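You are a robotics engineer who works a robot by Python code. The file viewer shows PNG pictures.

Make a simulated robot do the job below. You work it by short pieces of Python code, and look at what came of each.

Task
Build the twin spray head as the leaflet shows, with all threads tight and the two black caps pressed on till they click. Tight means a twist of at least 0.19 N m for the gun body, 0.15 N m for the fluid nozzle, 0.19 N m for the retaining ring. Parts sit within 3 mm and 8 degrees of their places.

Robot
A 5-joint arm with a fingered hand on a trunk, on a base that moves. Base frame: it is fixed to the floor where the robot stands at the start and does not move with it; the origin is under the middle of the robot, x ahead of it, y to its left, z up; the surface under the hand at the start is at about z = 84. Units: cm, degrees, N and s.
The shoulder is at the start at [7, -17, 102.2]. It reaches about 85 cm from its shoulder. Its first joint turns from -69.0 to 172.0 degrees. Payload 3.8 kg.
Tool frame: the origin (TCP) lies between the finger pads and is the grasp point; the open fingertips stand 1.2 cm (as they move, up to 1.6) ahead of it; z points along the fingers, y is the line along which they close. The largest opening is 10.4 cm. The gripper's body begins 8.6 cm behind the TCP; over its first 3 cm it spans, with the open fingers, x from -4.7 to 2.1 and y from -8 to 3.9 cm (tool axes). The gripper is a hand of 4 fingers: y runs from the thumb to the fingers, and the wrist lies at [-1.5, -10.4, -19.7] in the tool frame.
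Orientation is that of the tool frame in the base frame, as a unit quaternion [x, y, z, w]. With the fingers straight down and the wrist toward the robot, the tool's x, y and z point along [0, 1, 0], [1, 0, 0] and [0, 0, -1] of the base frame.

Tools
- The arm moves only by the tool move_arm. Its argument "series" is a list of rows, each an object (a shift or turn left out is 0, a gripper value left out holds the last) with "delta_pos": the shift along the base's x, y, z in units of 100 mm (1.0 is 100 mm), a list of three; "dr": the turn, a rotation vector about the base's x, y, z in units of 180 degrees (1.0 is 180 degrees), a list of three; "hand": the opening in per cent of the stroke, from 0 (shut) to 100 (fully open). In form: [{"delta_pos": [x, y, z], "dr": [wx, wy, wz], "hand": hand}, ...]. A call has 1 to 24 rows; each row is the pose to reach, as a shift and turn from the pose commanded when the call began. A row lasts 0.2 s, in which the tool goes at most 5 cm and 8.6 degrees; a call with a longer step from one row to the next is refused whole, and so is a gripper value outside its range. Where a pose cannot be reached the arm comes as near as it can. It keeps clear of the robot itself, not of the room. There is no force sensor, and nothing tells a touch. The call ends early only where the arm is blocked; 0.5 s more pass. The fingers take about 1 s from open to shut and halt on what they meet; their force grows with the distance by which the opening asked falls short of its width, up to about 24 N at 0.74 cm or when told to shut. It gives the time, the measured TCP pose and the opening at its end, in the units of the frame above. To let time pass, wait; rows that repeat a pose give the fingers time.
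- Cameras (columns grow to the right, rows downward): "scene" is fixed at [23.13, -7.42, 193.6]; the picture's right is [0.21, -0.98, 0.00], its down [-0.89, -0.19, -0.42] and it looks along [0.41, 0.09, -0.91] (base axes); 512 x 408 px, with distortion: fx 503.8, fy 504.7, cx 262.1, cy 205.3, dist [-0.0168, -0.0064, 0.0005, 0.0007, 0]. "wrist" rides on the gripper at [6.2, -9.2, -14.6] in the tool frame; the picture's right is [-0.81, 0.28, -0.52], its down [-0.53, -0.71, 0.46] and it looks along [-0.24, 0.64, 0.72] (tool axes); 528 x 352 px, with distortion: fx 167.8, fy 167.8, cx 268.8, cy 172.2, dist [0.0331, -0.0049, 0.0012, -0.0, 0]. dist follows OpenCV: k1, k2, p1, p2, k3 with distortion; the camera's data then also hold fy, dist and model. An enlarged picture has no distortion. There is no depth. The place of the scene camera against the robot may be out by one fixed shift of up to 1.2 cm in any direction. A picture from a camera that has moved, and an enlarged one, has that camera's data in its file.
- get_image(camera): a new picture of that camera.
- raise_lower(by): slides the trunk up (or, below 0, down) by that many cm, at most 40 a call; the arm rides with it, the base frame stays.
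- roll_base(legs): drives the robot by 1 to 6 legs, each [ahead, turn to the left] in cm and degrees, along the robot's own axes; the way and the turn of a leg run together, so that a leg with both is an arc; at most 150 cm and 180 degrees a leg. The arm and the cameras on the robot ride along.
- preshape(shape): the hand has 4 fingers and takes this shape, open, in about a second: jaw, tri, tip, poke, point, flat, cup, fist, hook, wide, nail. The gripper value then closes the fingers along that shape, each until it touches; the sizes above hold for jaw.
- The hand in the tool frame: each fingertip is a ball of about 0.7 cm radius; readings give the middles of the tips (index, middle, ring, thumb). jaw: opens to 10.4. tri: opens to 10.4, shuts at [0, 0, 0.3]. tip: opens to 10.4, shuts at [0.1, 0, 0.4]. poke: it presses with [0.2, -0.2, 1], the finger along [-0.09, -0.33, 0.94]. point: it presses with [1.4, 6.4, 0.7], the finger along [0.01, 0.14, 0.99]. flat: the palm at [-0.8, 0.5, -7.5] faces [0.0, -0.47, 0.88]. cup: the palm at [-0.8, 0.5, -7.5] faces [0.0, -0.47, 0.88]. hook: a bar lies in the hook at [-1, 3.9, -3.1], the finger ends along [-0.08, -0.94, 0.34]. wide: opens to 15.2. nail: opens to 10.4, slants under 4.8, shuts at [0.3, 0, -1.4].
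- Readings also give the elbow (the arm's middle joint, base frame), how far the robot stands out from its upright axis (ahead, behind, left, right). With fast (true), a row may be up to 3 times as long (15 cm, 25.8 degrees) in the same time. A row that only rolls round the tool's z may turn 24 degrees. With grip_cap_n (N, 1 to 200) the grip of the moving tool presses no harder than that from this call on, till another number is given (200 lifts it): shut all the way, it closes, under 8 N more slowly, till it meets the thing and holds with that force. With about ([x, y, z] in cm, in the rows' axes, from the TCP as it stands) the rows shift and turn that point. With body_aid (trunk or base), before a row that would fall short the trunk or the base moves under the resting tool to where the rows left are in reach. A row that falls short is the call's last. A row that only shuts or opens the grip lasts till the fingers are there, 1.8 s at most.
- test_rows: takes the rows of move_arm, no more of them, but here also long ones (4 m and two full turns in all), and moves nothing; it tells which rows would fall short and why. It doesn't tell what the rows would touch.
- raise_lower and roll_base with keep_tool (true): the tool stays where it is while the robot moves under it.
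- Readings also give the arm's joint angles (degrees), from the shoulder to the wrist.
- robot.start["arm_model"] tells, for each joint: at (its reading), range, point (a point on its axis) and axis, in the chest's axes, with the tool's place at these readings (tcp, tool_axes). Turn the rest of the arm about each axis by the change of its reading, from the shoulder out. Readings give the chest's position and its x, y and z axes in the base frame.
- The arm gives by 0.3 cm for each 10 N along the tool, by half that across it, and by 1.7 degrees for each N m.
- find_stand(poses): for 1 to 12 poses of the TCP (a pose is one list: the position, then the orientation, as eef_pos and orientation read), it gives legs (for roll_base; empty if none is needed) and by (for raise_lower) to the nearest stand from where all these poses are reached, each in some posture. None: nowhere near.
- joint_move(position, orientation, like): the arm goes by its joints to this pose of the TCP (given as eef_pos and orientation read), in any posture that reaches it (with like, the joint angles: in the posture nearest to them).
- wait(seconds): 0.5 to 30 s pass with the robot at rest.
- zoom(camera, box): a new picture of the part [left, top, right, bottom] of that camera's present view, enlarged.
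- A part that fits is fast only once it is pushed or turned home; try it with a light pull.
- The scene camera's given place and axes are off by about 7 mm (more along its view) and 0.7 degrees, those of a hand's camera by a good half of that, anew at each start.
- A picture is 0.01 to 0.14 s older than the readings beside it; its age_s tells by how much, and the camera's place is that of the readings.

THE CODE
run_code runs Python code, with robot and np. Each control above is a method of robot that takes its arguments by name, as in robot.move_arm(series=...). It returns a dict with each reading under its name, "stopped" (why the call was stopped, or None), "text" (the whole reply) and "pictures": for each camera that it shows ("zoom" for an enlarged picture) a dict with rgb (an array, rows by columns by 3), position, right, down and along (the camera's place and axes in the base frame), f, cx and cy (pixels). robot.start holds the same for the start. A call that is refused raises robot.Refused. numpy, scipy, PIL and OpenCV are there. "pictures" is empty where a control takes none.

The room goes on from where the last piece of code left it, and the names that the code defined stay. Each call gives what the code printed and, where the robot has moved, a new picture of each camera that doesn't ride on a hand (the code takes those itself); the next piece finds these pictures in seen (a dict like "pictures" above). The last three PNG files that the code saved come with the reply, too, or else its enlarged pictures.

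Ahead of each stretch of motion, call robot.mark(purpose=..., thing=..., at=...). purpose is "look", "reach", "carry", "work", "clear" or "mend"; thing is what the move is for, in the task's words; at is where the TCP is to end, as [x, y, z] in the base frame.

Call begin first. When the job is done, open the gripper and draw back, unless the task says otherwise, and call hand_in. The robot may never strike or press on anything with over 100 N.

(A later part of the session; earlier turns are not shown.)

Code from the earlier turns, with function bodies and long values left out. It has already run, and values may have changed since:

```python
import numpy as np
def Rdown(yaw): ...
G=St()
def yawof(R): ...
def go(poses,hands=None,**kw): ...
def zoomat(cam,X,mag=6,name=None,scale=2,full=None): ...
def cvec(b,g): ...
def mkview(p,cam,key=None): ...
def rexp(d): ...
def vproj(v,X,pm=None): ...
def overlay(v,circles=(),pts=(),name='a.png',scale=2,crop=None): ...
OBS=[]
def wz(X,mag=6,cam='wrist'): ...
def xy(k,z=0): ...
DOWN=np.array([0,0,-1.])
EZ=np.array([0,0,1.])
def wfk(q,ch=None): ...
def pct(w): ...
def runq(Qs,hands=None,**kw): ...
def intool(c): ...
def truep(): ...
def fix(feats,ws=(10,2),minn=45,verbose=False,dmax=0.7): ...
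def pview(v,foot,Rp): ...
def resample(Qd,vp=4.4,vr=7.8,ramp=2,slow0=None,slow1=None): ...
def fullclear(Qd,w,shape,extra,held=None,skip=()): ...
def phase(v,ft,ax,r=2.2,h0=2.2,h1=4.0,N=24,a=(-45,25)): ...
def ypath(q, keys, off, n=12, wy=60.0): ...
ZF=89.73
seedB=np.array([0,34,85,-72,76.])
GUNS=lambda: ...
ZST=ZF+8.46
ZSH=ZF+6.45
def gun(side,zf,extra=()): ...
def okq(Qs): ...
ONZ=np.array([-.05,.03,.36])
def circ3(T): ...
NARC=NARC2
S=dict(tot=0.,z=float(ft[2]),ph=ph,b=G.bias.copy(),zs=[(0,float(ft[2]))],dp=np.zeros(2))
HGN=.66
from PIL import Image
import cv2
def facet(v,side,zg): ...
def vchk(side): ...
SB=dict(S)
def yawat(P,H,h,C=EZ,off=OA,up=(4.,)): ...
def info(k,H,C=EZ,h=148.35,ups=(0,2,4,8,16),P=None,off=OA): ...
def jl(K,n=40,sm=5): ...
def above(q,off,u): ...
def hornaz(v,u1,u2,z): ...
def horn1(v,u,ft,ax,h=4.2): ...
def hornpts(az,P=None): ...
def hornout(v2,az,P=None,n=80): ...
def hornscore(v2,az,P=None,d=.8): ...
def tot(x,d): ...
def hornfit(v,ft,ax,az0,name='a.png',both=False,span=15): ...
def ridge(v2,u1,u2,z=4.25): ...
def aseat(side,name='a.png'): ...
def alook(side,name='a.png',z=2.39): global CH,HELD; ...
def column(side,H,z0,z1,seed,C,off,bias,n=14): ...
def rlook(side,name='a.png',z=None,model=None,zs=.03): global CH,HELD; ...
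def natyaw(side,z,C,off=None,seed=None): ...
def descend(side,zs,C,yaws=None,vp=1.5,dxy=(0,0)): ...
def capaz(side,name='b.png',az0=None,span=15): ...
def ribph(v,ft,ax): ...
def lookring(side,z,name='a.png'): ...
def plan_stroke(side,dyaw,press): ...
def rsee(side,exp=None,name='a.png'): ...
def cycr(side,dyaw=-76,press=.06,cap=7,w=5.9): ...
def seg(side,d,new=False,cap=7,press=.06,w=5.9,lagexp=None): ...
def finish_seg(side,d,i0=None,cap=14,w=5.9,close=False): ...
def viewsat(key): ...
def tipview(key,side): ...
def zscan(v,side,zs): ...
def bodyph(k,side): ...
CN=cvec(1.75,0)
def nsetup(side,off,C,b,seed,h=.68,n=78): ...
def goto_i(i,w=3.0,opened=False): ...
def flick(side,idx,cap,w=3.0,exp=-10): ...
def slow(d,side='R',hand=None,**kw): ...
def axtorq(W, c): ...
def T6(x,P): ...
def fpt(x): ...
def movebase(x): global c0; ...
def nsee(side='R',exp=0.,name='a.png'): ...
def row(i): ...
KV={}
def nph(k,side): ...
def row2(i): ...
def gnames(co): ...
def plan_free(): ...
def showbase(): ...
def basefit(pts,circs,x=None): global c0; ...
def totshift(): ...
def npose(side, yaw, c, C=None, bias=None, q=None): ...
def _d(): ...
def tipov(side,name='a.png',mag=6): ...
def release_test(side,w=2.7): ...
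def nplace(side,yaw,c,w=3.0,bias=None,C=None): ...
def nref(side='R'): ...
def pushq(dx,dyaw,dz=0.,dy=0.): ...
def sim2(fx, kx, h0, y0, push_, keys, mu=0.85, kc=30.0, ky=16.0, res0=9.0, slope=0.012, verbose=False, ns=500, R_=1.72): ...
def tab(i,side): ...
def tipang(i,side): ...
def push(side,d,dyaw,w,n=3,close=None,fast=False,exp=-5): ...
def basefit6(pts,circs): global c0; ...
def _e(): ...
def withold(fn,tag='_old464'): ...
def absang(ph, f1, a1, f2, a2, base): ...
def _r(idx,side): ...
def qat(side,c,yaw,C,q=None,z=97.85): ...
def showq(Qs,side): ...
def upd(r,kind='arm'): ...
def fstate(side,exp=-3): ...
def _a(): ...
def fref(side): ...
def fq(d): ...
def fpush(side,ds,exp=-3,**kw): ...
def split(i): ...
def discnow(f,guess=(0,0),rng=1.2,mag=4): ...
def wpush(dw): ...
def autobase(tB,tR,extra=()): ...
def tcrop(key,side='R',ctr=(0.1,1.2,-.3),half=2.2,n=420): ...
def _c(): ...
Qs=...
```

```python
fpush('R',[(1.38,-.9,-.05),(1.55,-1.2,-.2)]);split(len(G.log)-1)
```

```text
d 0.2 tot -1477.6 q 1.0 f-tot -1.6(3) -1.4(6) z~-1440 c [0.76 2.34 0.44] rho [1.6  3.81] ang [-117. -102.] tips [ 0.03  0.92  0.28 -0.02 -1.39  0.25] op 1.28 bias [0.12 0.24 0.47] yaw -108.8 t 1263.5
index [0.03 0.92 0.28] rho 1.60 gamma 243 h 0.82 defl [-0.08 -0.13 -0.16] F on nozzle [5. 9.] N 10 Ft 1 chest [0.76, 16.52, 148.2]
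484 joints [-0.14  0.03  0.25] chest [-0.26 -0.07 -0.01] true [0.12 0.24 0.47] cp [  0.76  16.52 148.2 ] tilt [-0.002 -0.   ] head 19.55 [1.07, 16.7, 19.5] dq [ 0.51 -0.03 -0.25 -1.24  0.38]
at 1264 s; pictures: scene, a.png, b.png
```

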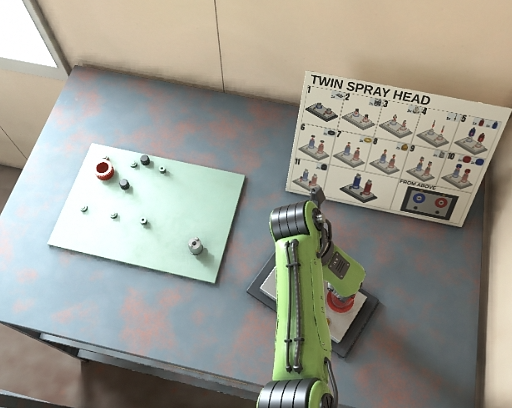

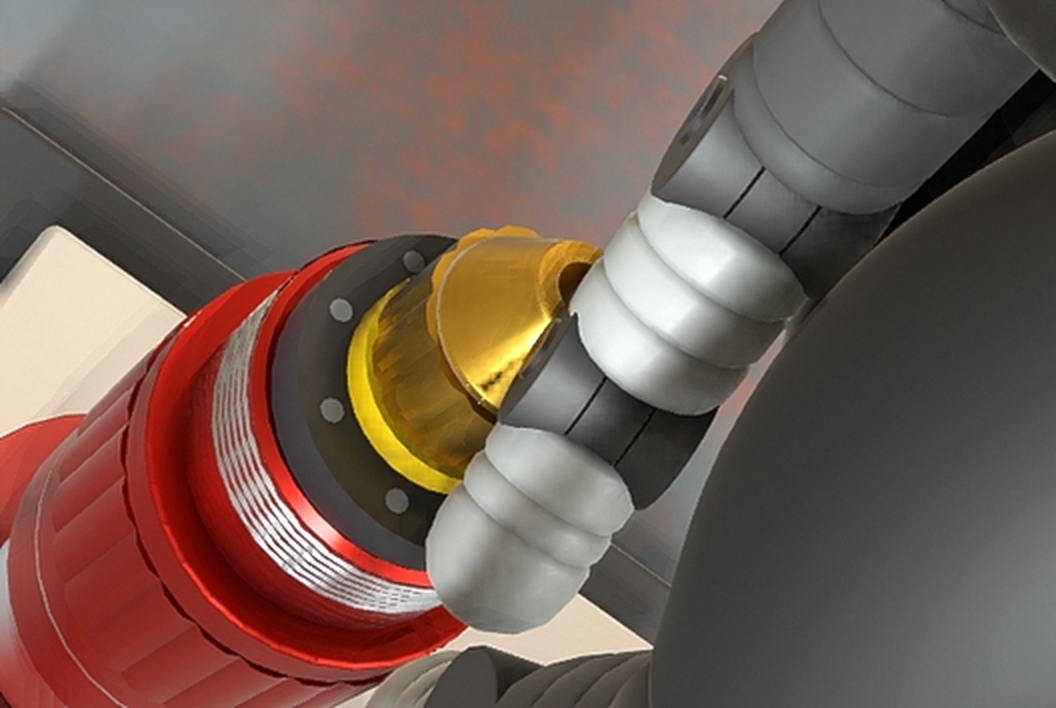

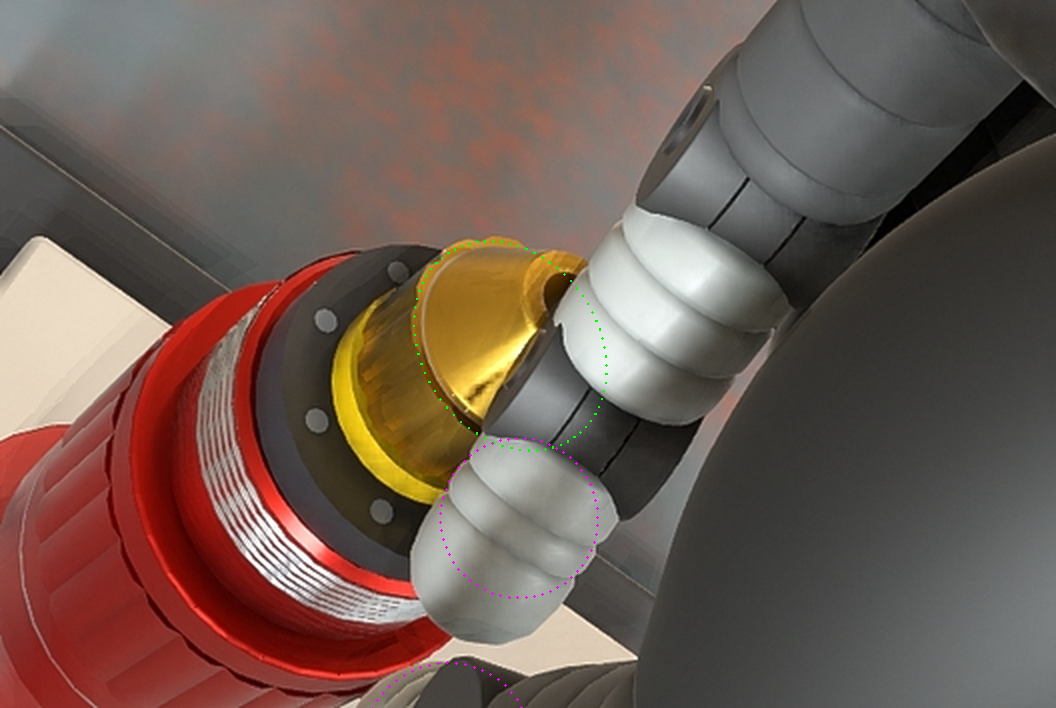

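```python
def sim3(rows,g0=165.,gap=.0,mu=.9,m=3.5,F0=25.,res=.165,slope=.012,tau=.09,hold=3,show=False):
    # rows: commanded finger offsets (cm, tool axes, z up) from the start; the first is held until static
    dt=1e-3;P=(1.72+gap)*np.array([np.cos(np.radians(g0)),np.sin(np.radians(g0)),0.]);P0=P.copy();B=np.zeros(2);vb=np.zeros(2);u=np.zeros(2);phi=0.;a1=np.zeros(3);a2=np.zeros(3);Tm=0;Fm=0;gm=0
    R=np.array([[0,0,0]]+list(rows)+[rows[-1]]*hold,float);cd=np.array([.25,.5,.5])
    for k in range(int((len(R)-1)*.2/dt)):
        t=k*dt/.2;i=int(t);c=R[i]+(R[i+1]-R[i])*(t-i);a1+=(c-a1)*dt/tau;a2+=(a1-a2)*dt/tau
        e=P0+a2-P;Fs=e*np.array([29,23 if e[1]<0 else 10,17])
        for s in range(4):
            d=P[:2]-B;rho=np.hypot(*d);n=d/rho;tt=np.array([-n[1],n[0]]);de=max(1.72-rho,0);N=68*de;kt=250.
            nu=np.hypot(*u)*kt
            if nu>mu*N: u*=mu*N/nu
            f=kt*u;r=1.02-de/2;T=f[0]*r/100;Fc=np.r_[N*n-f[0]*tt,-f[1]];v=(Fs+Fc)/cd;h=dt/4
            dphi=max(T-res-slope*np.degrees(phi),0)*60*h/.2
            u+=np.array([(v[:2]-vb)@tt*h-r*dphi,v[2]*h]);P+=v*h;phi+=dphi
            Fb=-Fc[:2];lim=F0+.5*max(Fc[2],0);sp=np.hypot(*vb)
            if sp>.05: acc=Fb-lim*vb/sp
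            else: nf=np.hypot(*Fb);acc=Fb*max(nf-lim,0)/max(nf,1e-6);vb*=(nf>lim)
            vb+=acc/m*100*h;B+=vb*h
        if T>Tm: Tm=T;gm=np.degrees(np.arctan2(n[1],n[0]))%360
        Fm=max(Fm,np.linalg.norm(Fc))
    print('T %.3f at gamma %.0f adv %.1f F %.0f base'%(Tm,gm,np.degrees(phi),Fm),B.round(2),'z %.2f'%P[2],'end',(P[:2]-B).round(1))
pre=[(.45,-.05,0),(.8,-.15,0)]+[(.8,-.15,0)]*2
print('slow');sim3(pre+[(.9+.06*i,-.3-.2*i,0) for i in range(9)])
for j_ in[(1.6,-2,0),(1.6,-2,-.6),(2.2,-3,-.6),(2.8,-4,-.8),(2.0,-4,-.8),(3.2,-3.5,-.8)]:
    print(j_,end=' ');sim3(pre+[j_])
for g_ in(150,158,172):
    print(g_,end=' ');sim3(pre+[(2.4,-4,-.8)],g0=g_)
print('two rows');sim3(pre+[(1.8,-1.2,-.5),(2.6,-4.5,-.8)]);sim3([(.3,-.1,0),(2.4,-1.6,-.5),(2.6,-5,-.5)]);sim3([(2.6,-2.2,-.5),(3,-5.5,-.5)],gap=.3,g0=155)
```

```text
slow
T 0.148 at gamma 168 adv 0.0 F 26 base [ 0.56 -0.59] z 0.00 end [-1.4 -0.7]
(1.6, -2, 0) T 0.140 at gamma 171 adv 0.0 F 29 base [ 0.82 -0.83] z 0.00 end [-1.5 -0.2]
(1.6, -2, -0.6) T 0.145 at gamma 173 adv 0.0 F 32 base [ 0.67 -0.69] z -0.35 end [-1.4 -0.6]
(2.2, -3, -0.6) T 0.147 at gamma 168 adv 0.0 F 33 base [ 1.27 -1.35] z -0.53 end [-1.  -1.3]
(2.8, -4, -0.8) T 0.162 at gamma 168 adv 0.0 F 36 base [ 1.76 -1.86] z -0.80 end [-0.6 -1.7]
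(2.0, -4, -0.8) T 0.189 at gamma 170 adv 1.8 F 35 base [ 0.84 -0.84] z -0.80 end [-0.5 -2.7]
(3.2, -3.5, -0.8) T 0.137 at gamma 187 adv 0.0 F 35 base [ 2.   -1.79] z -0.72 end [-0.7 -1.5]
150 T 0.154 at gamma 170 adv 0.0 F 36 base [ 1.57 -2.11] z -0.63 end [-1.2 -1. ]
158 T 0.148 at gamma 161 adv 0.0 F 36 base [ 1.55 -1.96] z -0.76 end [-0.8 -1.5]
172 T 0.188 at gamma 177 adv 1.8 F 34 base [ 0.72 -0.54] z -0.80 end [-0.  -3.2]
two rows
T 0.159 at gamma 168 adv 0.0 F 33 base [ 1.43 -1.28] z -0.80 end [-0.5 -2.8]
T 0.149 at gamma 168 adv 0.0 F 35 base [ 1.69 -1.54] z -0.50 end [-0.7 -3. ]
T 0.139 at gamma 159 adv 0.0 F 36 base [ 1.95 -2.36] z -0.50 end [-0.8 -2.3]
at 1264 s; pictures: none, as the robot has not moved
```

```python
print(ONZ,HGN,S['C'],CN,seedB,SB['C'] if 'C' in SB else '',SB.get('b'))
tR_,vR_=discnow('discR',(0,0),.6);tB_,vB_=discnow('discB',(0,0),.6)
for C_ in[cvec(1.75,0),cvec(3,0),cvec(4,0),cvec(1,0)]:
    nsetup('R',ONZ,C_,np.array([.22,-.02,.33]),G.qc.copy(),n=78);print(G.twres[::10].round(1),[round(float(np.degrees((wfk(q_)[1].T@DOWN)[1])),1) for q_ in G.twf[::10]],G.twf[0].round())
print(withold(lambda:phase(KV[(460,'R')],xy('R',ZF),EZ)),[phase(o['v'],xy('R',ZF),EZ) for o in OBS if o['f']=='discR'],G.brot)
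```

```text
[-0.05  0.03  0.36] 0.66 [0.    0.031 1.   ] [0.    0.031 1.   ] [  0.  34.  85. -72.  76.] [0.052 0.038 0.998] [-0.03  0.28  0.22]
discR [ 0.01 -0.01] 71 0.21 0.0
discB [-0.  0.] 51 0.22 0.001
path 36 4.2 yaw0 -101.6 [  24.   30.   56. -113.  136.]
[0.  0.6 1.7 3.3] [1.7, 1.2, 0.1, -1.4] [   9.   33.   78. -104.  111.]
Traceback (most recent call last):
  File "code418", line 4, in <module>
    nsetup('R',ONZ,C_,np.array([.22,-.02,.33]),G.qc.copy(),n=78);print(G.twres[::10].round(1),[round(float(np.degrees((wfk(q_)[1].T@DOWN)[1])),1) for q_ in G.twf[::10]],G.twf[0].round())
    ~~~~~~^^^^^^^^^^^^^^^^^^^^^^^^^^^^^^^^^^^^^^^^^^^^^^^^^^^^^^
  File "code351", line 2, in nsetup
    q1,e=ikw(xy(side,ZST-1.0+h)-b,seed,off,C);assert e<.01
                                                     ^^^^^
AssertionError
at 1264 s; pictures: 3005_zoom.png, 3006_zoom.png
```

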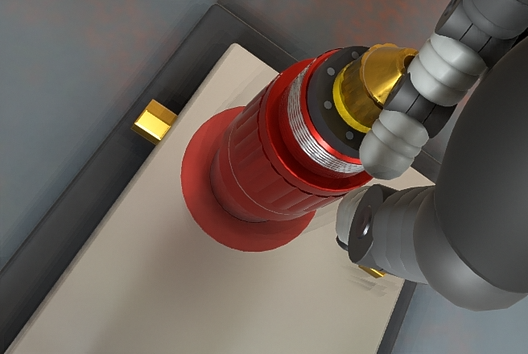

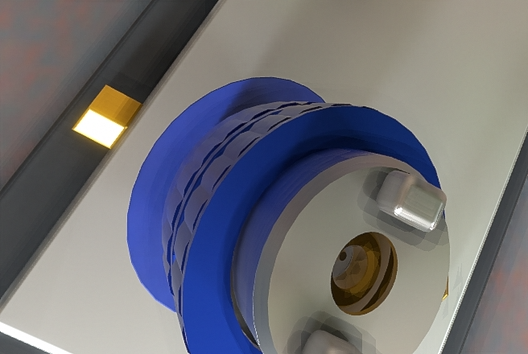

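```python
G.bias=np.array([.17,.05,.36])
Qs=[qat('R',c_,y_,cvec(2,0)) for c_,y_ in[((1.0,3.4,.6),-108),((2.7,3.2,.6),-108),((3.3,1.8,.4),-108),((3.25,.6,-.5),-108),((3.05,.35,-1.5),-108),((2.9,.35,-1.72),-108)]];showq(Qs,'R')
print(fullclear(Qs[1:],1.2,'tip',GUNS()))
def _p():
    q=Qs[-1];off=np.array([.1,1.3,.4]);p,R=wfk(q);P=p+R@off+G.bias
    return resample(ypath(q,[(P+[4.3,.15,0],yawof(R),R.T@DOWN)],off),vp=.9,ramp=1)
Qp=_p();showq(Qp,'R');print(okq(Qs+list(Qp))['text'][:40])
```

```text
[1.  3.4 0.6] -108 [0.005 0.069 0.998] [  12.   30.   79. -109.  116.]
[2.7 3.2 0.6] -108 [0.004 0.057 0.998] [   9.   30.   83. -111.  118.]
[3.3 1.8 0.4] -108 [-0.     0.034  0.999] [   7.   31.   84. -110.  118.]
[ 3.25  0.6  -0.5 ] -108 [-0.003  0.022  1.   ] [   6.   31.   82. -108.  119.]
[ 3.05  0.35 -1.5 ] -108 [-0.001  0.028  1.   ] [   7.   31.   80. -106.  118.]
[ 2.9   0.35 -1.72] -108 [-0.001  0.031  1.   ] [   7.   31.   79. -105.  118.]
{'gunR': (0.33, 0.8), 'gunB': (3.76, 0.0)}
[ 2.51  0.48 -1.72] -108 [-0.     0.035  0.999] [   8.   31.   78. -105.  118.]
[ 1.72  0.75 -1.73] -108 [0.001 0.044 0.999] [   9.   31.   76. -104.  117.]
[ 0.93  1.02 -1.74] -108 [0.002 0.053 0.999] [  11.   31.   74. -103.  117.]
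[ 0.15  1.28 -1.75] -108 [0.003 0.062 0.998] [  13.   30.   72. -102.  116.]
[-0.64  1.54 -1.77] -108 [0.003 0.072 0.997] [  14.   30.   70. -101.  115.]
[-1.03  1.68 -1.78] -108 [0.003 0.077 0.997] [  15.   30.   68. -101.  115.]
[-1.15  1.72 -1.79] -108 [0.003 0.079 0.997] [  15.   30.   68. -101.  115.]
every row is in reach
fingertips at the
at 1264 s; pictures: scene
```

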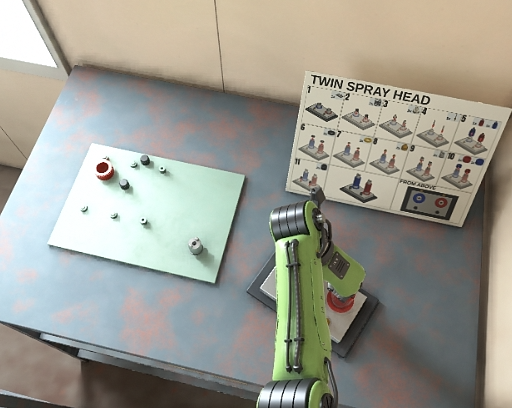

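```python
robot.mark(purpose='mend',thing='base of the spray head',at=list(map(float,wfk(Qp[-1])[0]+G.bias)))
runq(Qs+list(Qp[:3]));tR_,vR_=discnow('discR',(1.3,0),.9);tB_,vB_=discnow('discB',(.8,.3),.9);print(G.st['fingertips'],truep()-G.cmd[0],intool(np.r_[tR_['c'][:2],97.85]))
v_=wz(np.r_[tR_['c'][:2],95.],3.5);overlay(v_,[(tR_['c'],2.89),(np.r_[tR_['c'][:2],ZSH],1.7),(np.r_[tR_['c'][:2],98.27],1.02)],name='a.png')
```

```text
discR [ 0.28 -0.08] 68 0.27 -0.004
discB [ 0.18 -0.06] 50 0.24 -0.009
[[-0.02, 1.88, 0.53], [-0.85, -0.42, -4.74], [-2.45, -0.71, -5.47], [-0.02, -1.39, 0.25]] [-0.538  0.168  0.301] [ 1.934  0.852 -1.813]
at 1266 s; pictures: scene, a.png
```

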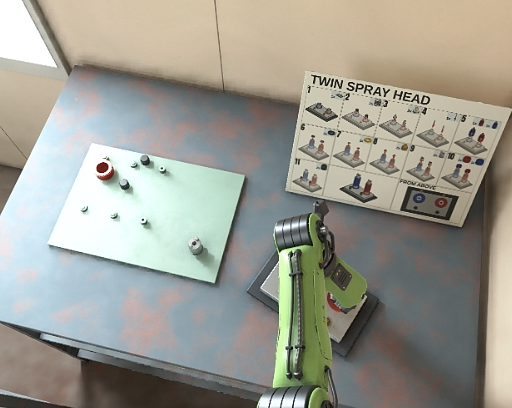

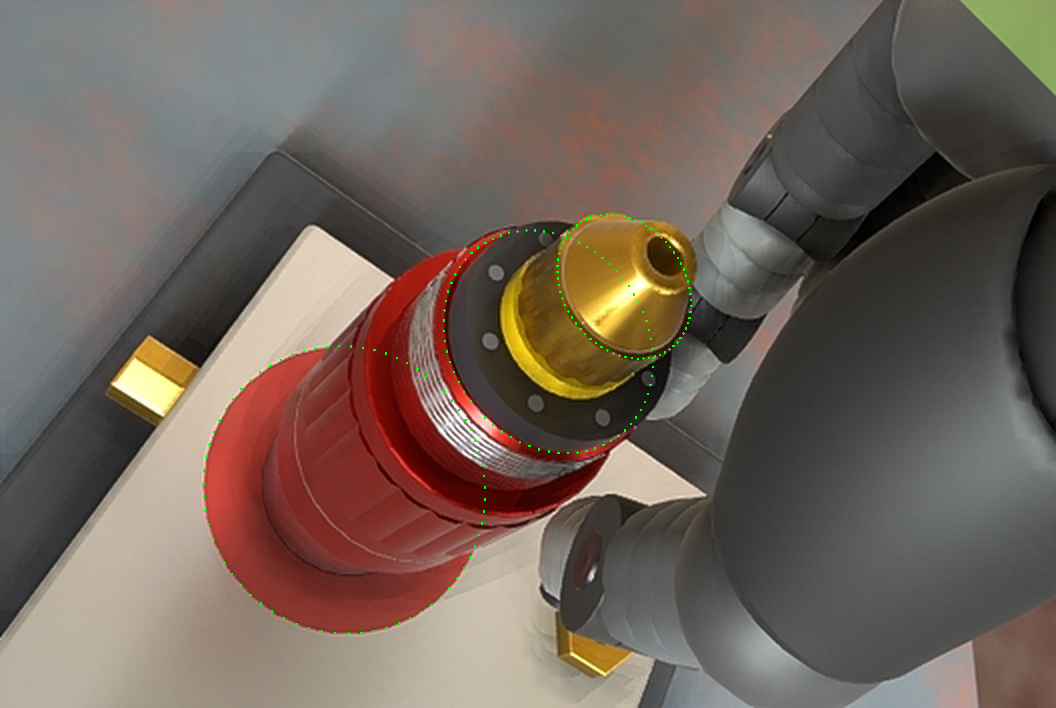

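```python
def _p():
    q=G.qc;off=np.array([.1,1.3,.4]);p,R=wfk(q);P=p+R@off+G.bias;y=yawof(R);C=R.T@DOWN
    A=resample(ypath(q,[(P+[3.0,.35,0],y,C)],off),vp=.9,ramp=1);B_=resample(ypath(A[-1],[(P+[1.5,.15,.3],y,C)],off),vp=1.2,ramp=1);return list(A)+list(B_)
Qp=_p();showq(Qp,'R');runq(Qp)
tR_,vR_=discnow('discR',(3.2,0),1.2);tB_,vB_=discnow('discB',(2.,.6),1.2);print(G.st['fingertips'],truep()-G.cmd[0],intool(np.r_[tR_['c'][:2],97.85]))
v_=wz(np.r_[tR_['c'][:2],95.],3.5);overlay(v_,[(tR_['c'],2.89),(np.r_[tR_['c'][:2],ZSH],1.7),(np.r_[tR_['c'][:2],98.27],1.02)],name='a.png')
```

```text
[ 0.6   1.16 -1.75] -108 [0.002 0.057 0.998] [  12.   30.   73. -103.  116.]
[-0.06  1.44 -1.76] -108 [0.003 0.066 0.998] [  13.   30.   71. -102.  116.]
[-0.72  1.72 -1.79] -108 [0.004 0.075 0.997] [  14.   30.   69. -101.  115.]
[-1.38  2.   -1.81] -108 [0.005 0.085 0.996] [  16.   30.   67. -101.  115.]
[-1.71  2.15 -1.83] -108 [0.005 0.09  0.996] [  17.   30.   66. -100.  114.]
[-1.82  2.19 -1.83] -108 [0.005 0.091 0.996] [  17.   30.   66. -100.  114.]
[-1.5   2.06 -1.75] -108 [0.004 0.086 0.996] [  16.   30.   67. -100.  115.]
[-0.86  1.79 -1.58] -108 [0.004 0.075 0.997] [  15.   30.   69. -102.  115.]
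[-0.55  1.65 -1.5 ] -108 [0.004 0.07  0.998] [  14.   30.   70. -102.  115.]
[-0.45  1.61 -1.47] -108 [0.004 0.069 0.998] [  14.   30.   71. -102.  115.]
discR [3.62 0.06] 63 0.28 0.016
discB [2.17 0.64] 55 0.23 0.015
[[0.11, 1.16, 0.3], [-0.85, -0.42, -4.74], [-2.45, -0.71, -5.47], [-0.02, -1.39, 0.25]] [ 0.27  -0.155  0.449] [ 2.817  0.243 -1.309]
at 1269 s; pictures: scene, a.png
```

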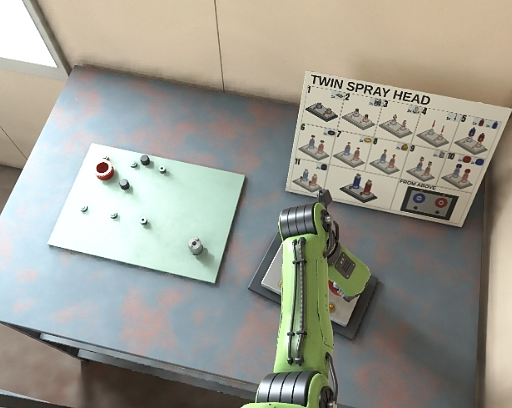

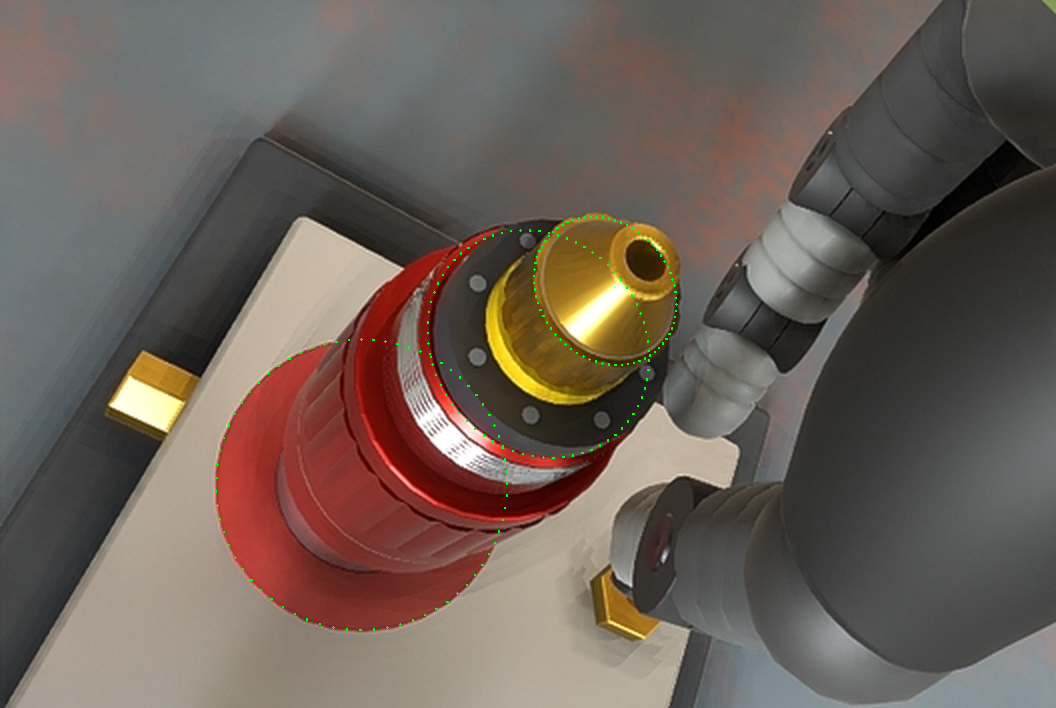

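```python
G.vs_=mkview(zoomat('scene',np.array([56.,-11,87]),3.5),'scene')
autobase(tB_,tR_,[(G.vs_,'discR')]);nsee('R',0,None);showbase()
print('body',withold(lambda:phase(KV[(460,'R')],xy('R',ZF),EZ)),[phase(o['v'],xy('R',ZF),EZ) for o in OBS if o['f']=='discR'],G.brot)
for i_,l_ in enumerate(G.log[:175]):
    T_=np.array(l_['fingertips'])
    if l_['shape']=='tri' and 3<l_['opening']<4.7 and 88<l_['eef_pos'][2]<96 and l_['eef_pos'][1]<0 and i_>105: print(i_,l_['opening'],'%.2f'%circ3(T_[[0,1,3]])[1],T_[3,0],end=' | ')
```

```text
[2.89 0.35 8.11] []
[2.9  0.36 8.06] []
total [ 0.76 -0.29] -4.4 [60.743 -6.306  0.   ] [ 57.852 -16.922   0.   ] -104.65048081949953
d -0.1 tot -1477.6 q 1.0 f-tot -1.7(12) -0.4(7) z~-1416 c [ 2.83  0.18 -1.42] rho [2.89 3.25] ang [ 160. -151.] tips [ 0.11  1.16  0.3  -0.02 -1.39  0.25] op 1.27 bias [ 0.26 -0.16  0.34] yaw -108.8 t 1268.7
body (np.float64(6.6), np.float64(0.37)) [(np.float64(4.6), np.float64(0.65))] -0.7494779952628079
107 3.62 2.68 -0.02 | 109 3.7 2.68 0.04 | 111 3.73 2.71 -0.13 | 113 3.55 2.65 -0.13 | 115 3.67 2.68 0.02 | 117 3.64 2.70 -0.04 | 119 3.02 2.25 -0.12 | 127 3.59 2.70 -0.01 | 128 3.58 2.63 0.04 | 131 3.57 2.74 -0.16 | 133 3.66 2.66 -0.12 | 135 3.48 2.71 0.04 | 137 3.62 2.73 -0.1 | 139 3.79 2.74 -0.04 | 141 3.64 2.74 -0.14 | 143 3.36 2.70 -0.05 | 145 3.55 2.66 -0.11 | 147 3.5 2.70 -0.17 | 149 3.64 2.67 0.02 | 151 3.51 2.62 -0.17 | 153 3.52 2.67 0.04 | 155 3.66 2.67 -0.15 | 157 3.59 2.68 -0.11 | 159 3.67 2.65 -0.08 | 161 3.6 2.69 -0.07 | 163 3.51 2.64 -0.05 | 165 3.64 2.67 -0.09 | 167 3.52 2.68 -0.02 | 169 3.64 2.70 -0.08 | 171 3.59 2.71 -0.08 | 173 3.55 2.67 -0.13 | 174 3.56 2.72 -0.16 |
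at 1269 s; pictures: a.png, b.png
```

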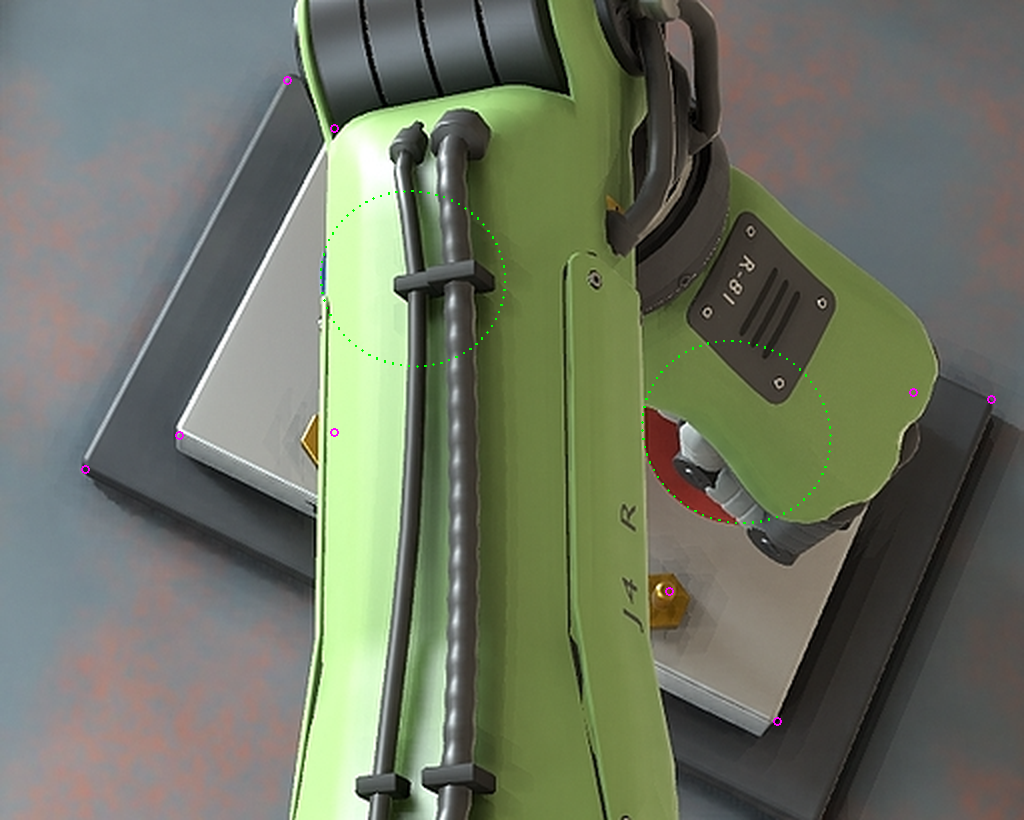

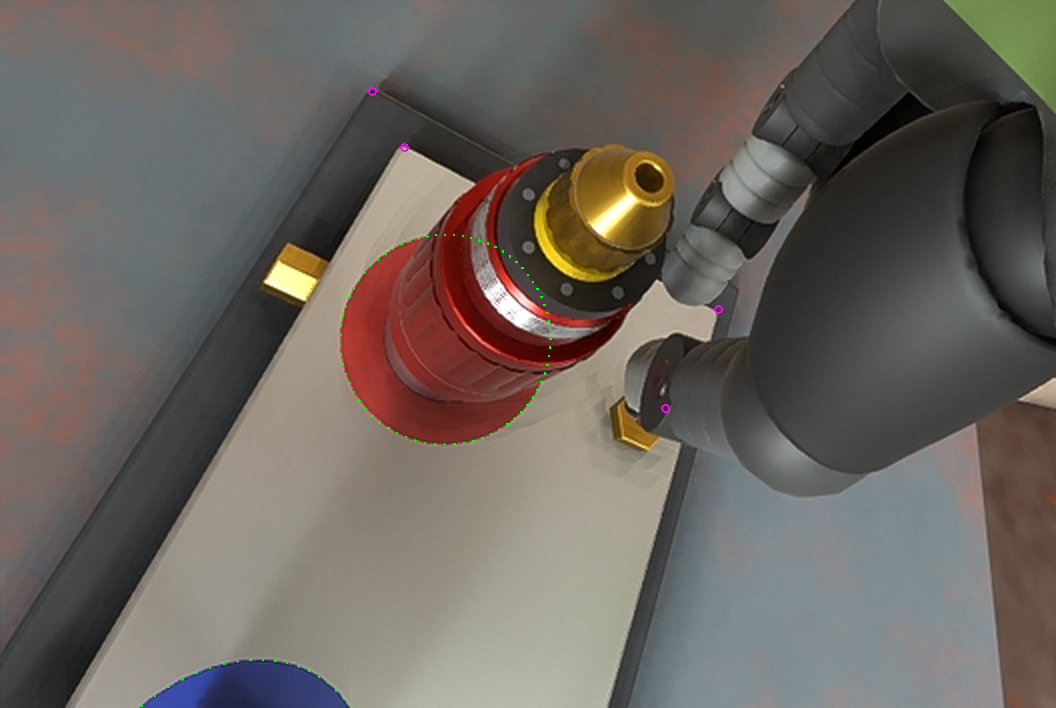

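```python
qn_=ypath(G.qc,[(xy('R',97.87),-73,CN)],ONZ)[-1]
nsetup('R',ONZ,CN,np.array([.15,-.1,.28]),qn_);print(G.twres[::10].round(1),[round(float(np.degrees((wfk(q_)[1].T@DOWN)[1])),1) for q_ in G.twf[::10]])
def _u():
    G.bias=np.array([.2,-.1,.3]);p,R=wfk(G.qc);y=yawof(R);C=R.T@DOWN;P=p+R@ONZ+G.bias;pe,Re=wfk(G.twf[0])
    Qd=ypath(G.qc,[(P+[-.2,0,2.],y+3,C),(P+[.3,0,5.],y+12,C),(xy('R',101.2),yawof(Re)+1,Re.T@DOWN)],ONZ);print(fullclear(Qd,1.2,'tip',GUNS()),fullclear(Qd[-1:],10.4,'tri',GUNS()));return resample(Qd,vp=3)
Qs=_u();showq(Qs,'R');print(okq(Qs)['text'][:30])
```

```text
path 79 2.7 yaw0 -69.8 [  41.   30.   28. -103.  141.]
[0.  1.4 2.3 2.7 2.5 1.9 0.9 0.3] [1.7, 3.1, 4.0, 4.4, 4.3, 3.7, 2.7, 1.4]
{'gunR': (0.47, 0.0)} {}
[ 2.98  0.36 -0.58] -107 [0.003 0.062 0.998] [  13.   31.   73. -104.  114.]
[2.96 0.65 1.15] -103 [0.003 0.052 0.999] [  12.   32.   78. -106.  111.]
[2.48 1.08 3.16] -96 [0.005 0.041 0.999] [  10.   34.   83. -107.  106.]
[1.78 1.1  3.55] -89 [0.005 0.036 0.999] [   9.   35.   85. -104.  100.]
[1.1  0.9  3.61] -83 [0.006 0.028 1.   ] [   8.   36.   86. -100.   95.]
[0.49 0.53 3.67] -76 [0.007 0.014 1.   ] [  6.  36.  87. -96.  90.]
[0.17 0.24 3.69] -72 [0.009 0.003 1.   ] [  5.  37.  88. -93.  87.]
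[0.03 0.07 3.71] -70 [ 0.011 -0.003  1.   ] [  5.  37.  88. -92.  86.]
[-0.01  0.01  3.71] -69 [ 0.011 -0.005  1.   ] [  5.  37.  88. -91.  86.]
every row is in reach
fingerti
at 1269 s; pictures: scene
```

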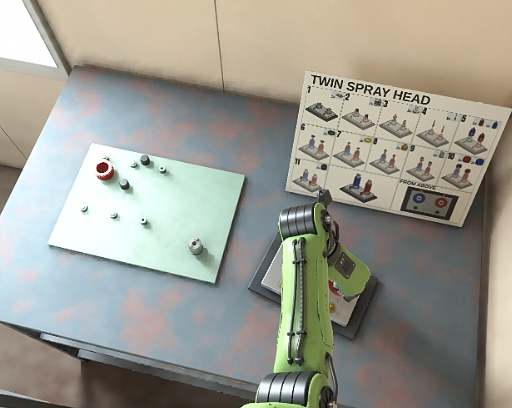

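```python
robot.mark(purpose='reach',thing='fluid nozzle',at=list(map(float,xy('R',98.2))))
runq(Qs);upd(robot.preshape(shape='tri'));fix(['discB','discR'])
def tdown(side,i=0,w=3.0):
    pe,Re=wfk(G.twf[i]);y=yawof(Re);C=Re.T@DOWN
    Qd=ypath(G.qc,[(xy(side,99.6),y,C),(xy(side,97.87),y,C)],ONZ);Qs=resample(Qd,vp=1.6,ramp=1)
    ok=go([G.cmd]+[wfk(q) for q in Qs],[pct(w)]*(len(Qs)+1));G.qc=Qs[-1].copy();S['i']=i;nsee(side,0)
tdown('R')
```

```text
fix [('discR', 0.1)] no ['discB']
bias [ 0.316 -0.151  0.314] rot [ 0.1   0.3  -0.78] q-qc [ 1.1   0.07 -0.71 -0.6  -0.1 ] vc [ 0.   -0.06  0.02]
d 0.1 tot -1477.5 q 1.0 f-tot -1.8(6) 0.0(6) z~-1442 c [0.06 0.09 0.33] rho [2.21 2.33 2.38] ang [ 69. 114. -94.] tips [ 0.86  2.15  0.4  -0.88  2.22  0.39 -0.09 -2.29  0.32] op 2.8 bias [ 0.2  -0.13  0.27] yaw -70.4 t 1274.5
at 1274 s; pictures: scene, a.png
```

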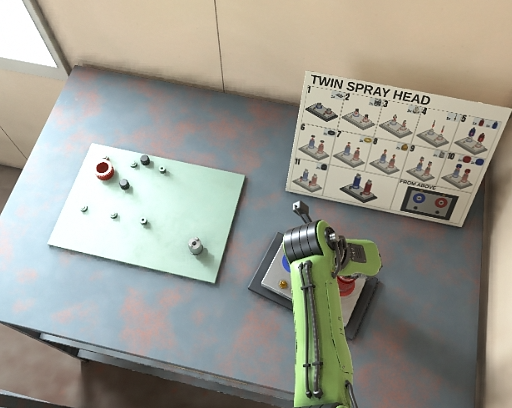

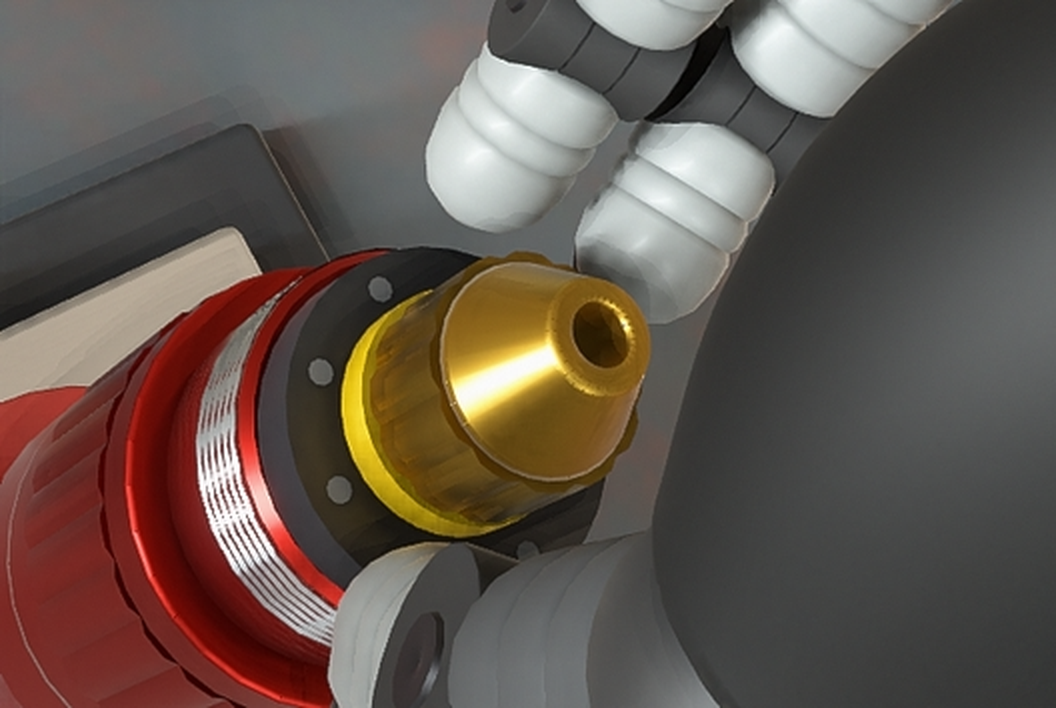

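```python
def tq(i,dx=0.,dy=0.,dz=0.,off=None):
    off=ONZ if off is None else off;q=G.twf[i];p,R=wfk(q);y=yawof(R)
    if not(dx or dy or dz): return q
    return ypath(q,[(p+R@off+G.bias+Rdown(y)@np.array([dx,dy,0])+[0,0,dz],y,R.T@DOWN)],off)[-1]
def lead(side,rows,cap,w=3.0,exp=-6,fast=True,nopen=1):
    Qs=[tq(*r) for r in rows];t0=G.st['time_s'];n=len(Qs)
    ok=go([wfk(q) for q in Qs]+([wfk(Qs[-1])] if nopen else []),[0]*(n-nopen)+[pct(w)]*(nopen+1 if nopen else 0),grip_cap_n=cap,**({'fast':True} if fast else {}));G.qc=Qs[-1].copy();S['i']=rows[-1][0]
    print(ok,'dt %.1f'%(G.st['time_s']-t0),(G.q-G.qc).round(1))
    if not nsee(side,exp): showbase()
robot.mark(purpose='work',thing='fluid nozzle',at=list(map(float,xy('R',98.2))))
lead('R',[(0,),(23,-.45,0,-.05),(45,-.5,0,-.1),(52,-.2,0,0)],12)
```

```text
True dt 1.5 [ 0.7  0.2 -0.6 -0.1  0.4]
d -1.6 tot -1479.1 q 0.41 f-tot -1.3(14) 0.7(11) z~-1451 c [0.07 0.04 0.47] rho [2.29 2.37 2.34] ang [ 70. 113. -94.] tips [ 0.84  2.2   0.36 -0.88  2.22  0.39 -0.09 -2.29  0.32] op 2.78 bias [ 0.23 -0.14  0.37] yaw -122.5 t 1276.0
at 1276 s; pictures: scene, a.png
```

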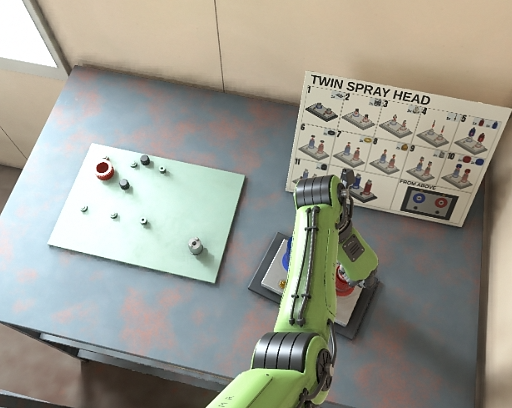

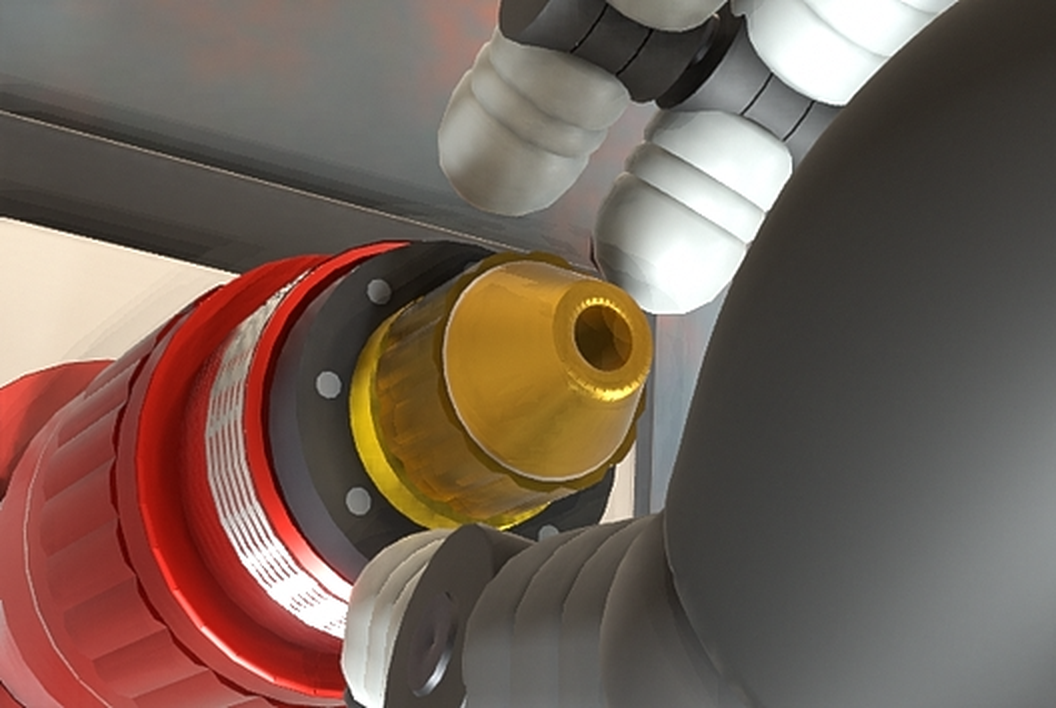

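```python
def lead(side,rows,cap,w=3.0,exp=-6,fast=True,nopen=1):
    Qs=[tq(*r) for r in rows];t0=G.st['time_s'];n=len(Qs)
    ok=go([G.cmd]+[wfk(q) for q in Qs]+([wfk(Qs[-1])] if nopen else []),[0]+[None]*(n-nopen)+[pct(w)]*(nopen+1 if nopen else 0),grip_cap_n=cap,**({'fast':True} if fast else {}));G.qc=Qs[-1].copy();S['i']=rows[-1][0]
    print(ok,'dt %.1f'%(G.st['time_s']-t0),(G.q-G.qc).round(1))
    if not nsee(side,exp): showbase()
def back_to(i,w=3.0):
    Qd=G.twf[i:S['i']+1][::-1];Qd=Qd+(G.qc-Qd[0])*np.linspace(1,0,len(Qd))[:,None];Qs=resample(Qd,vr=8.3,ramp=1);runq(Qs);S['i']=i
back_to(2)
lead('R',[(24,-.45,0,-.05),(47,-.5,0,-.15),(68,-.45,0,-.15),(74,-.1,0,0)],16)
```

```text
True dt 2.7 [ 1.1  0.1 -1.2  0.   0.3]
d 3.8 tot -1475.3 q 1.0 f-tot -3.1(20) -3.0(13) z~-1467 c [0.04 0.21 0.44] rho [2.31 2.22 2.86] ang [ 68. 117. -91.] tips [ 0.89  2.36  0.35 -0.95  2.2   0.36 -0.02 -2.65  0.3 ] op 3.2 bias [ 0.3  -0.    0.34] yaw -144.6 t 1280.5
at 1280 s; pictures: scene, a.png
```

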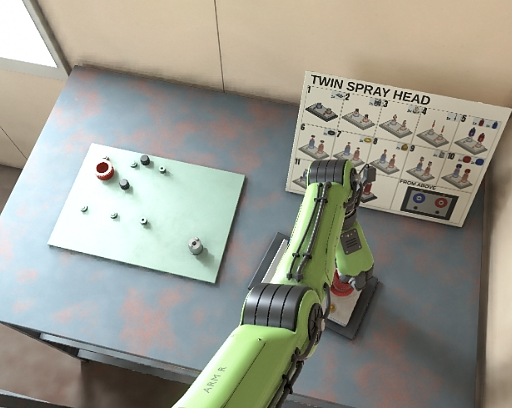

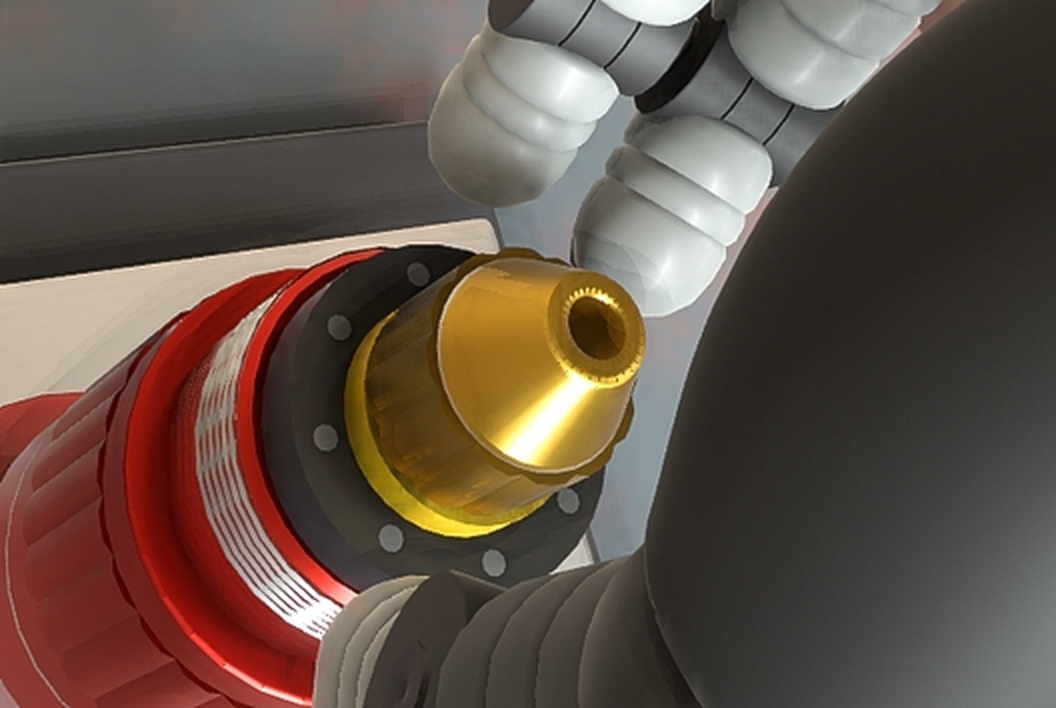

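```python
import inspect
robot.mark(purpose='work',thing='fluid nozzle (red side)',at=[float(x) for x in xy('R',98.2)])
back_to(4); nsee('R',0)
```

```text
d -13.5 tot -1488.8 q 1.0 f-tot -1.9(10) -1.4(6) z~-1444 c [-0.2  -0.01  0.44] rho [2.47 2.33 2.3 ] ang [ 63. 109. -84.] tips [ 0.93  2.19  0.37 -0.95  2.2   0.36  0.03 -2.3   0.29] op 2.98 bias [ 0.3  -0.1   0.34] yaw -74.4 t 1283.1
at 1283 s; pictures: scene, a.png
```

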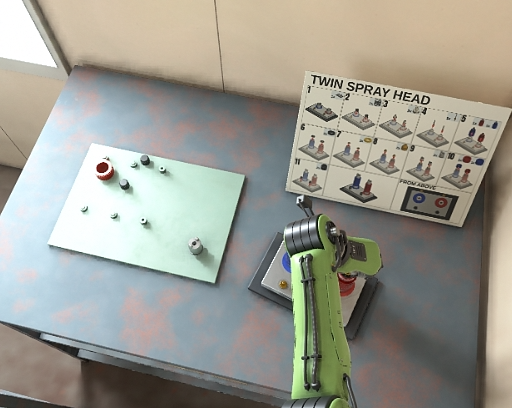

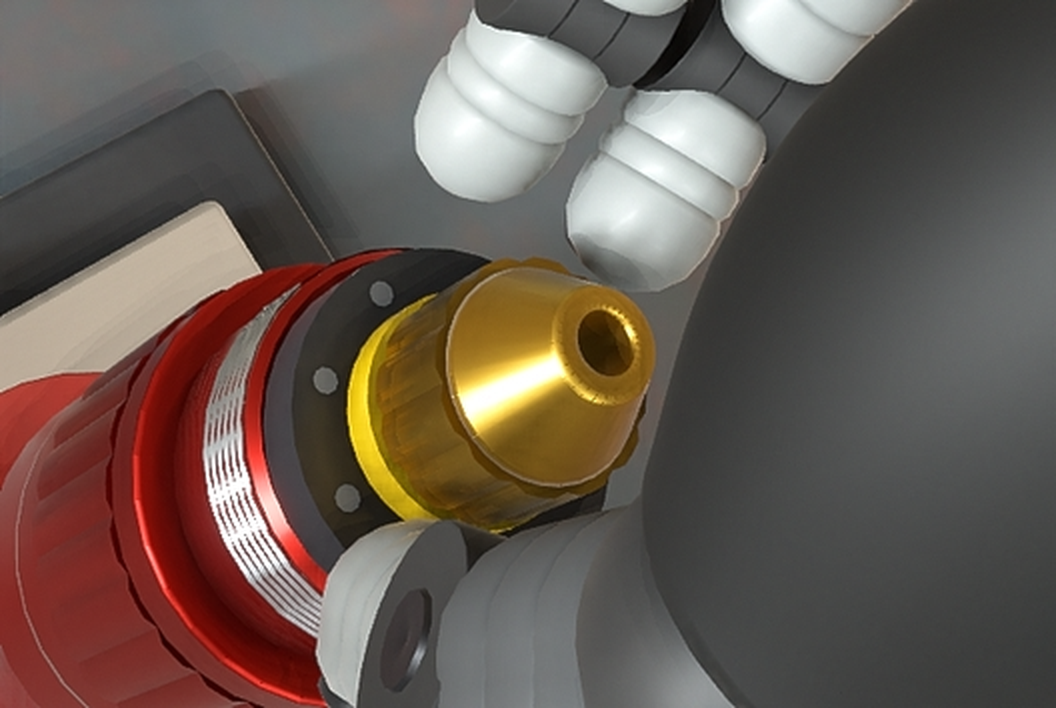

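```python
obs=[o for o in OBS if o['f']=='discR']
rows=[]
for o in obs:
    v=o['v'];x,r=zfit3('R',v,ZST-.99)
    base=xy('R',0.);R_=rexp([x[3],x[4],0]);o_=base+[0,0,96.5]+x[:3]-R_@[0,0,96.5]
    v2=pview(v,o_,R_);zf=ZST+x[5]
    h=NARC[0][0]
    rr=np.linspace(.85,1.2,70);a=np.radians(np.arange(0,360,1/3))
    X=np.stack([rr[:,None]*np.cos(a)[None],rr[:,None]*np.sin(a)[None],zf+h+0*rr[:,None]*a[None]],-1)
    U=vproj(v2,X.reshape(-1,3)).reshape(len(rr),len(a),2).astype(np.float32)
    m=cv2.remap(np.asarray(v['rgb']).astype(np.float32),U[...,0],U[...,1],cv2.INTER_CUBIC)
    rows.append(m);rows.append(np.zeros((4,m.shape[1],3)))
    f=facet(v,'R',ZST-.99);print(v['key'],np.round(f[:5],2),f[5])
print(NARC)
im=np.clip(np.concatenate(rows),0,255).astype('uint8')
for k in range(0,360,30): im[:,k*3]=[255,255,255]
Image.fromarray(im).resize((1620,int(im.shape[0]*1.5))).save('a.png')
```

```text
487 [-0.98  4.94 12.15 -5.07  6.53] (15.1, 0.99)
489 [-0.99  4.62 11.43  4.5   2.18] (15.5, 1.0)
490 [-0.99  4.9   6.21 -4.52  5.64] (15.3, 1.0)
491 [-0.99  3.79 14.13 -5.44 11.03] (13.8, 0.44)
493 [-0.99 -5.44 19.96 -5.32 13.  ] (17.5, 1.0)
494 [-0.99  4.79  9.99  5.27  5.84] (4.0, 1.0)
[(0.0, (110, 190), None), (1.05, (120, 200), None)]
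at 1283 s; pictures: a.png
```

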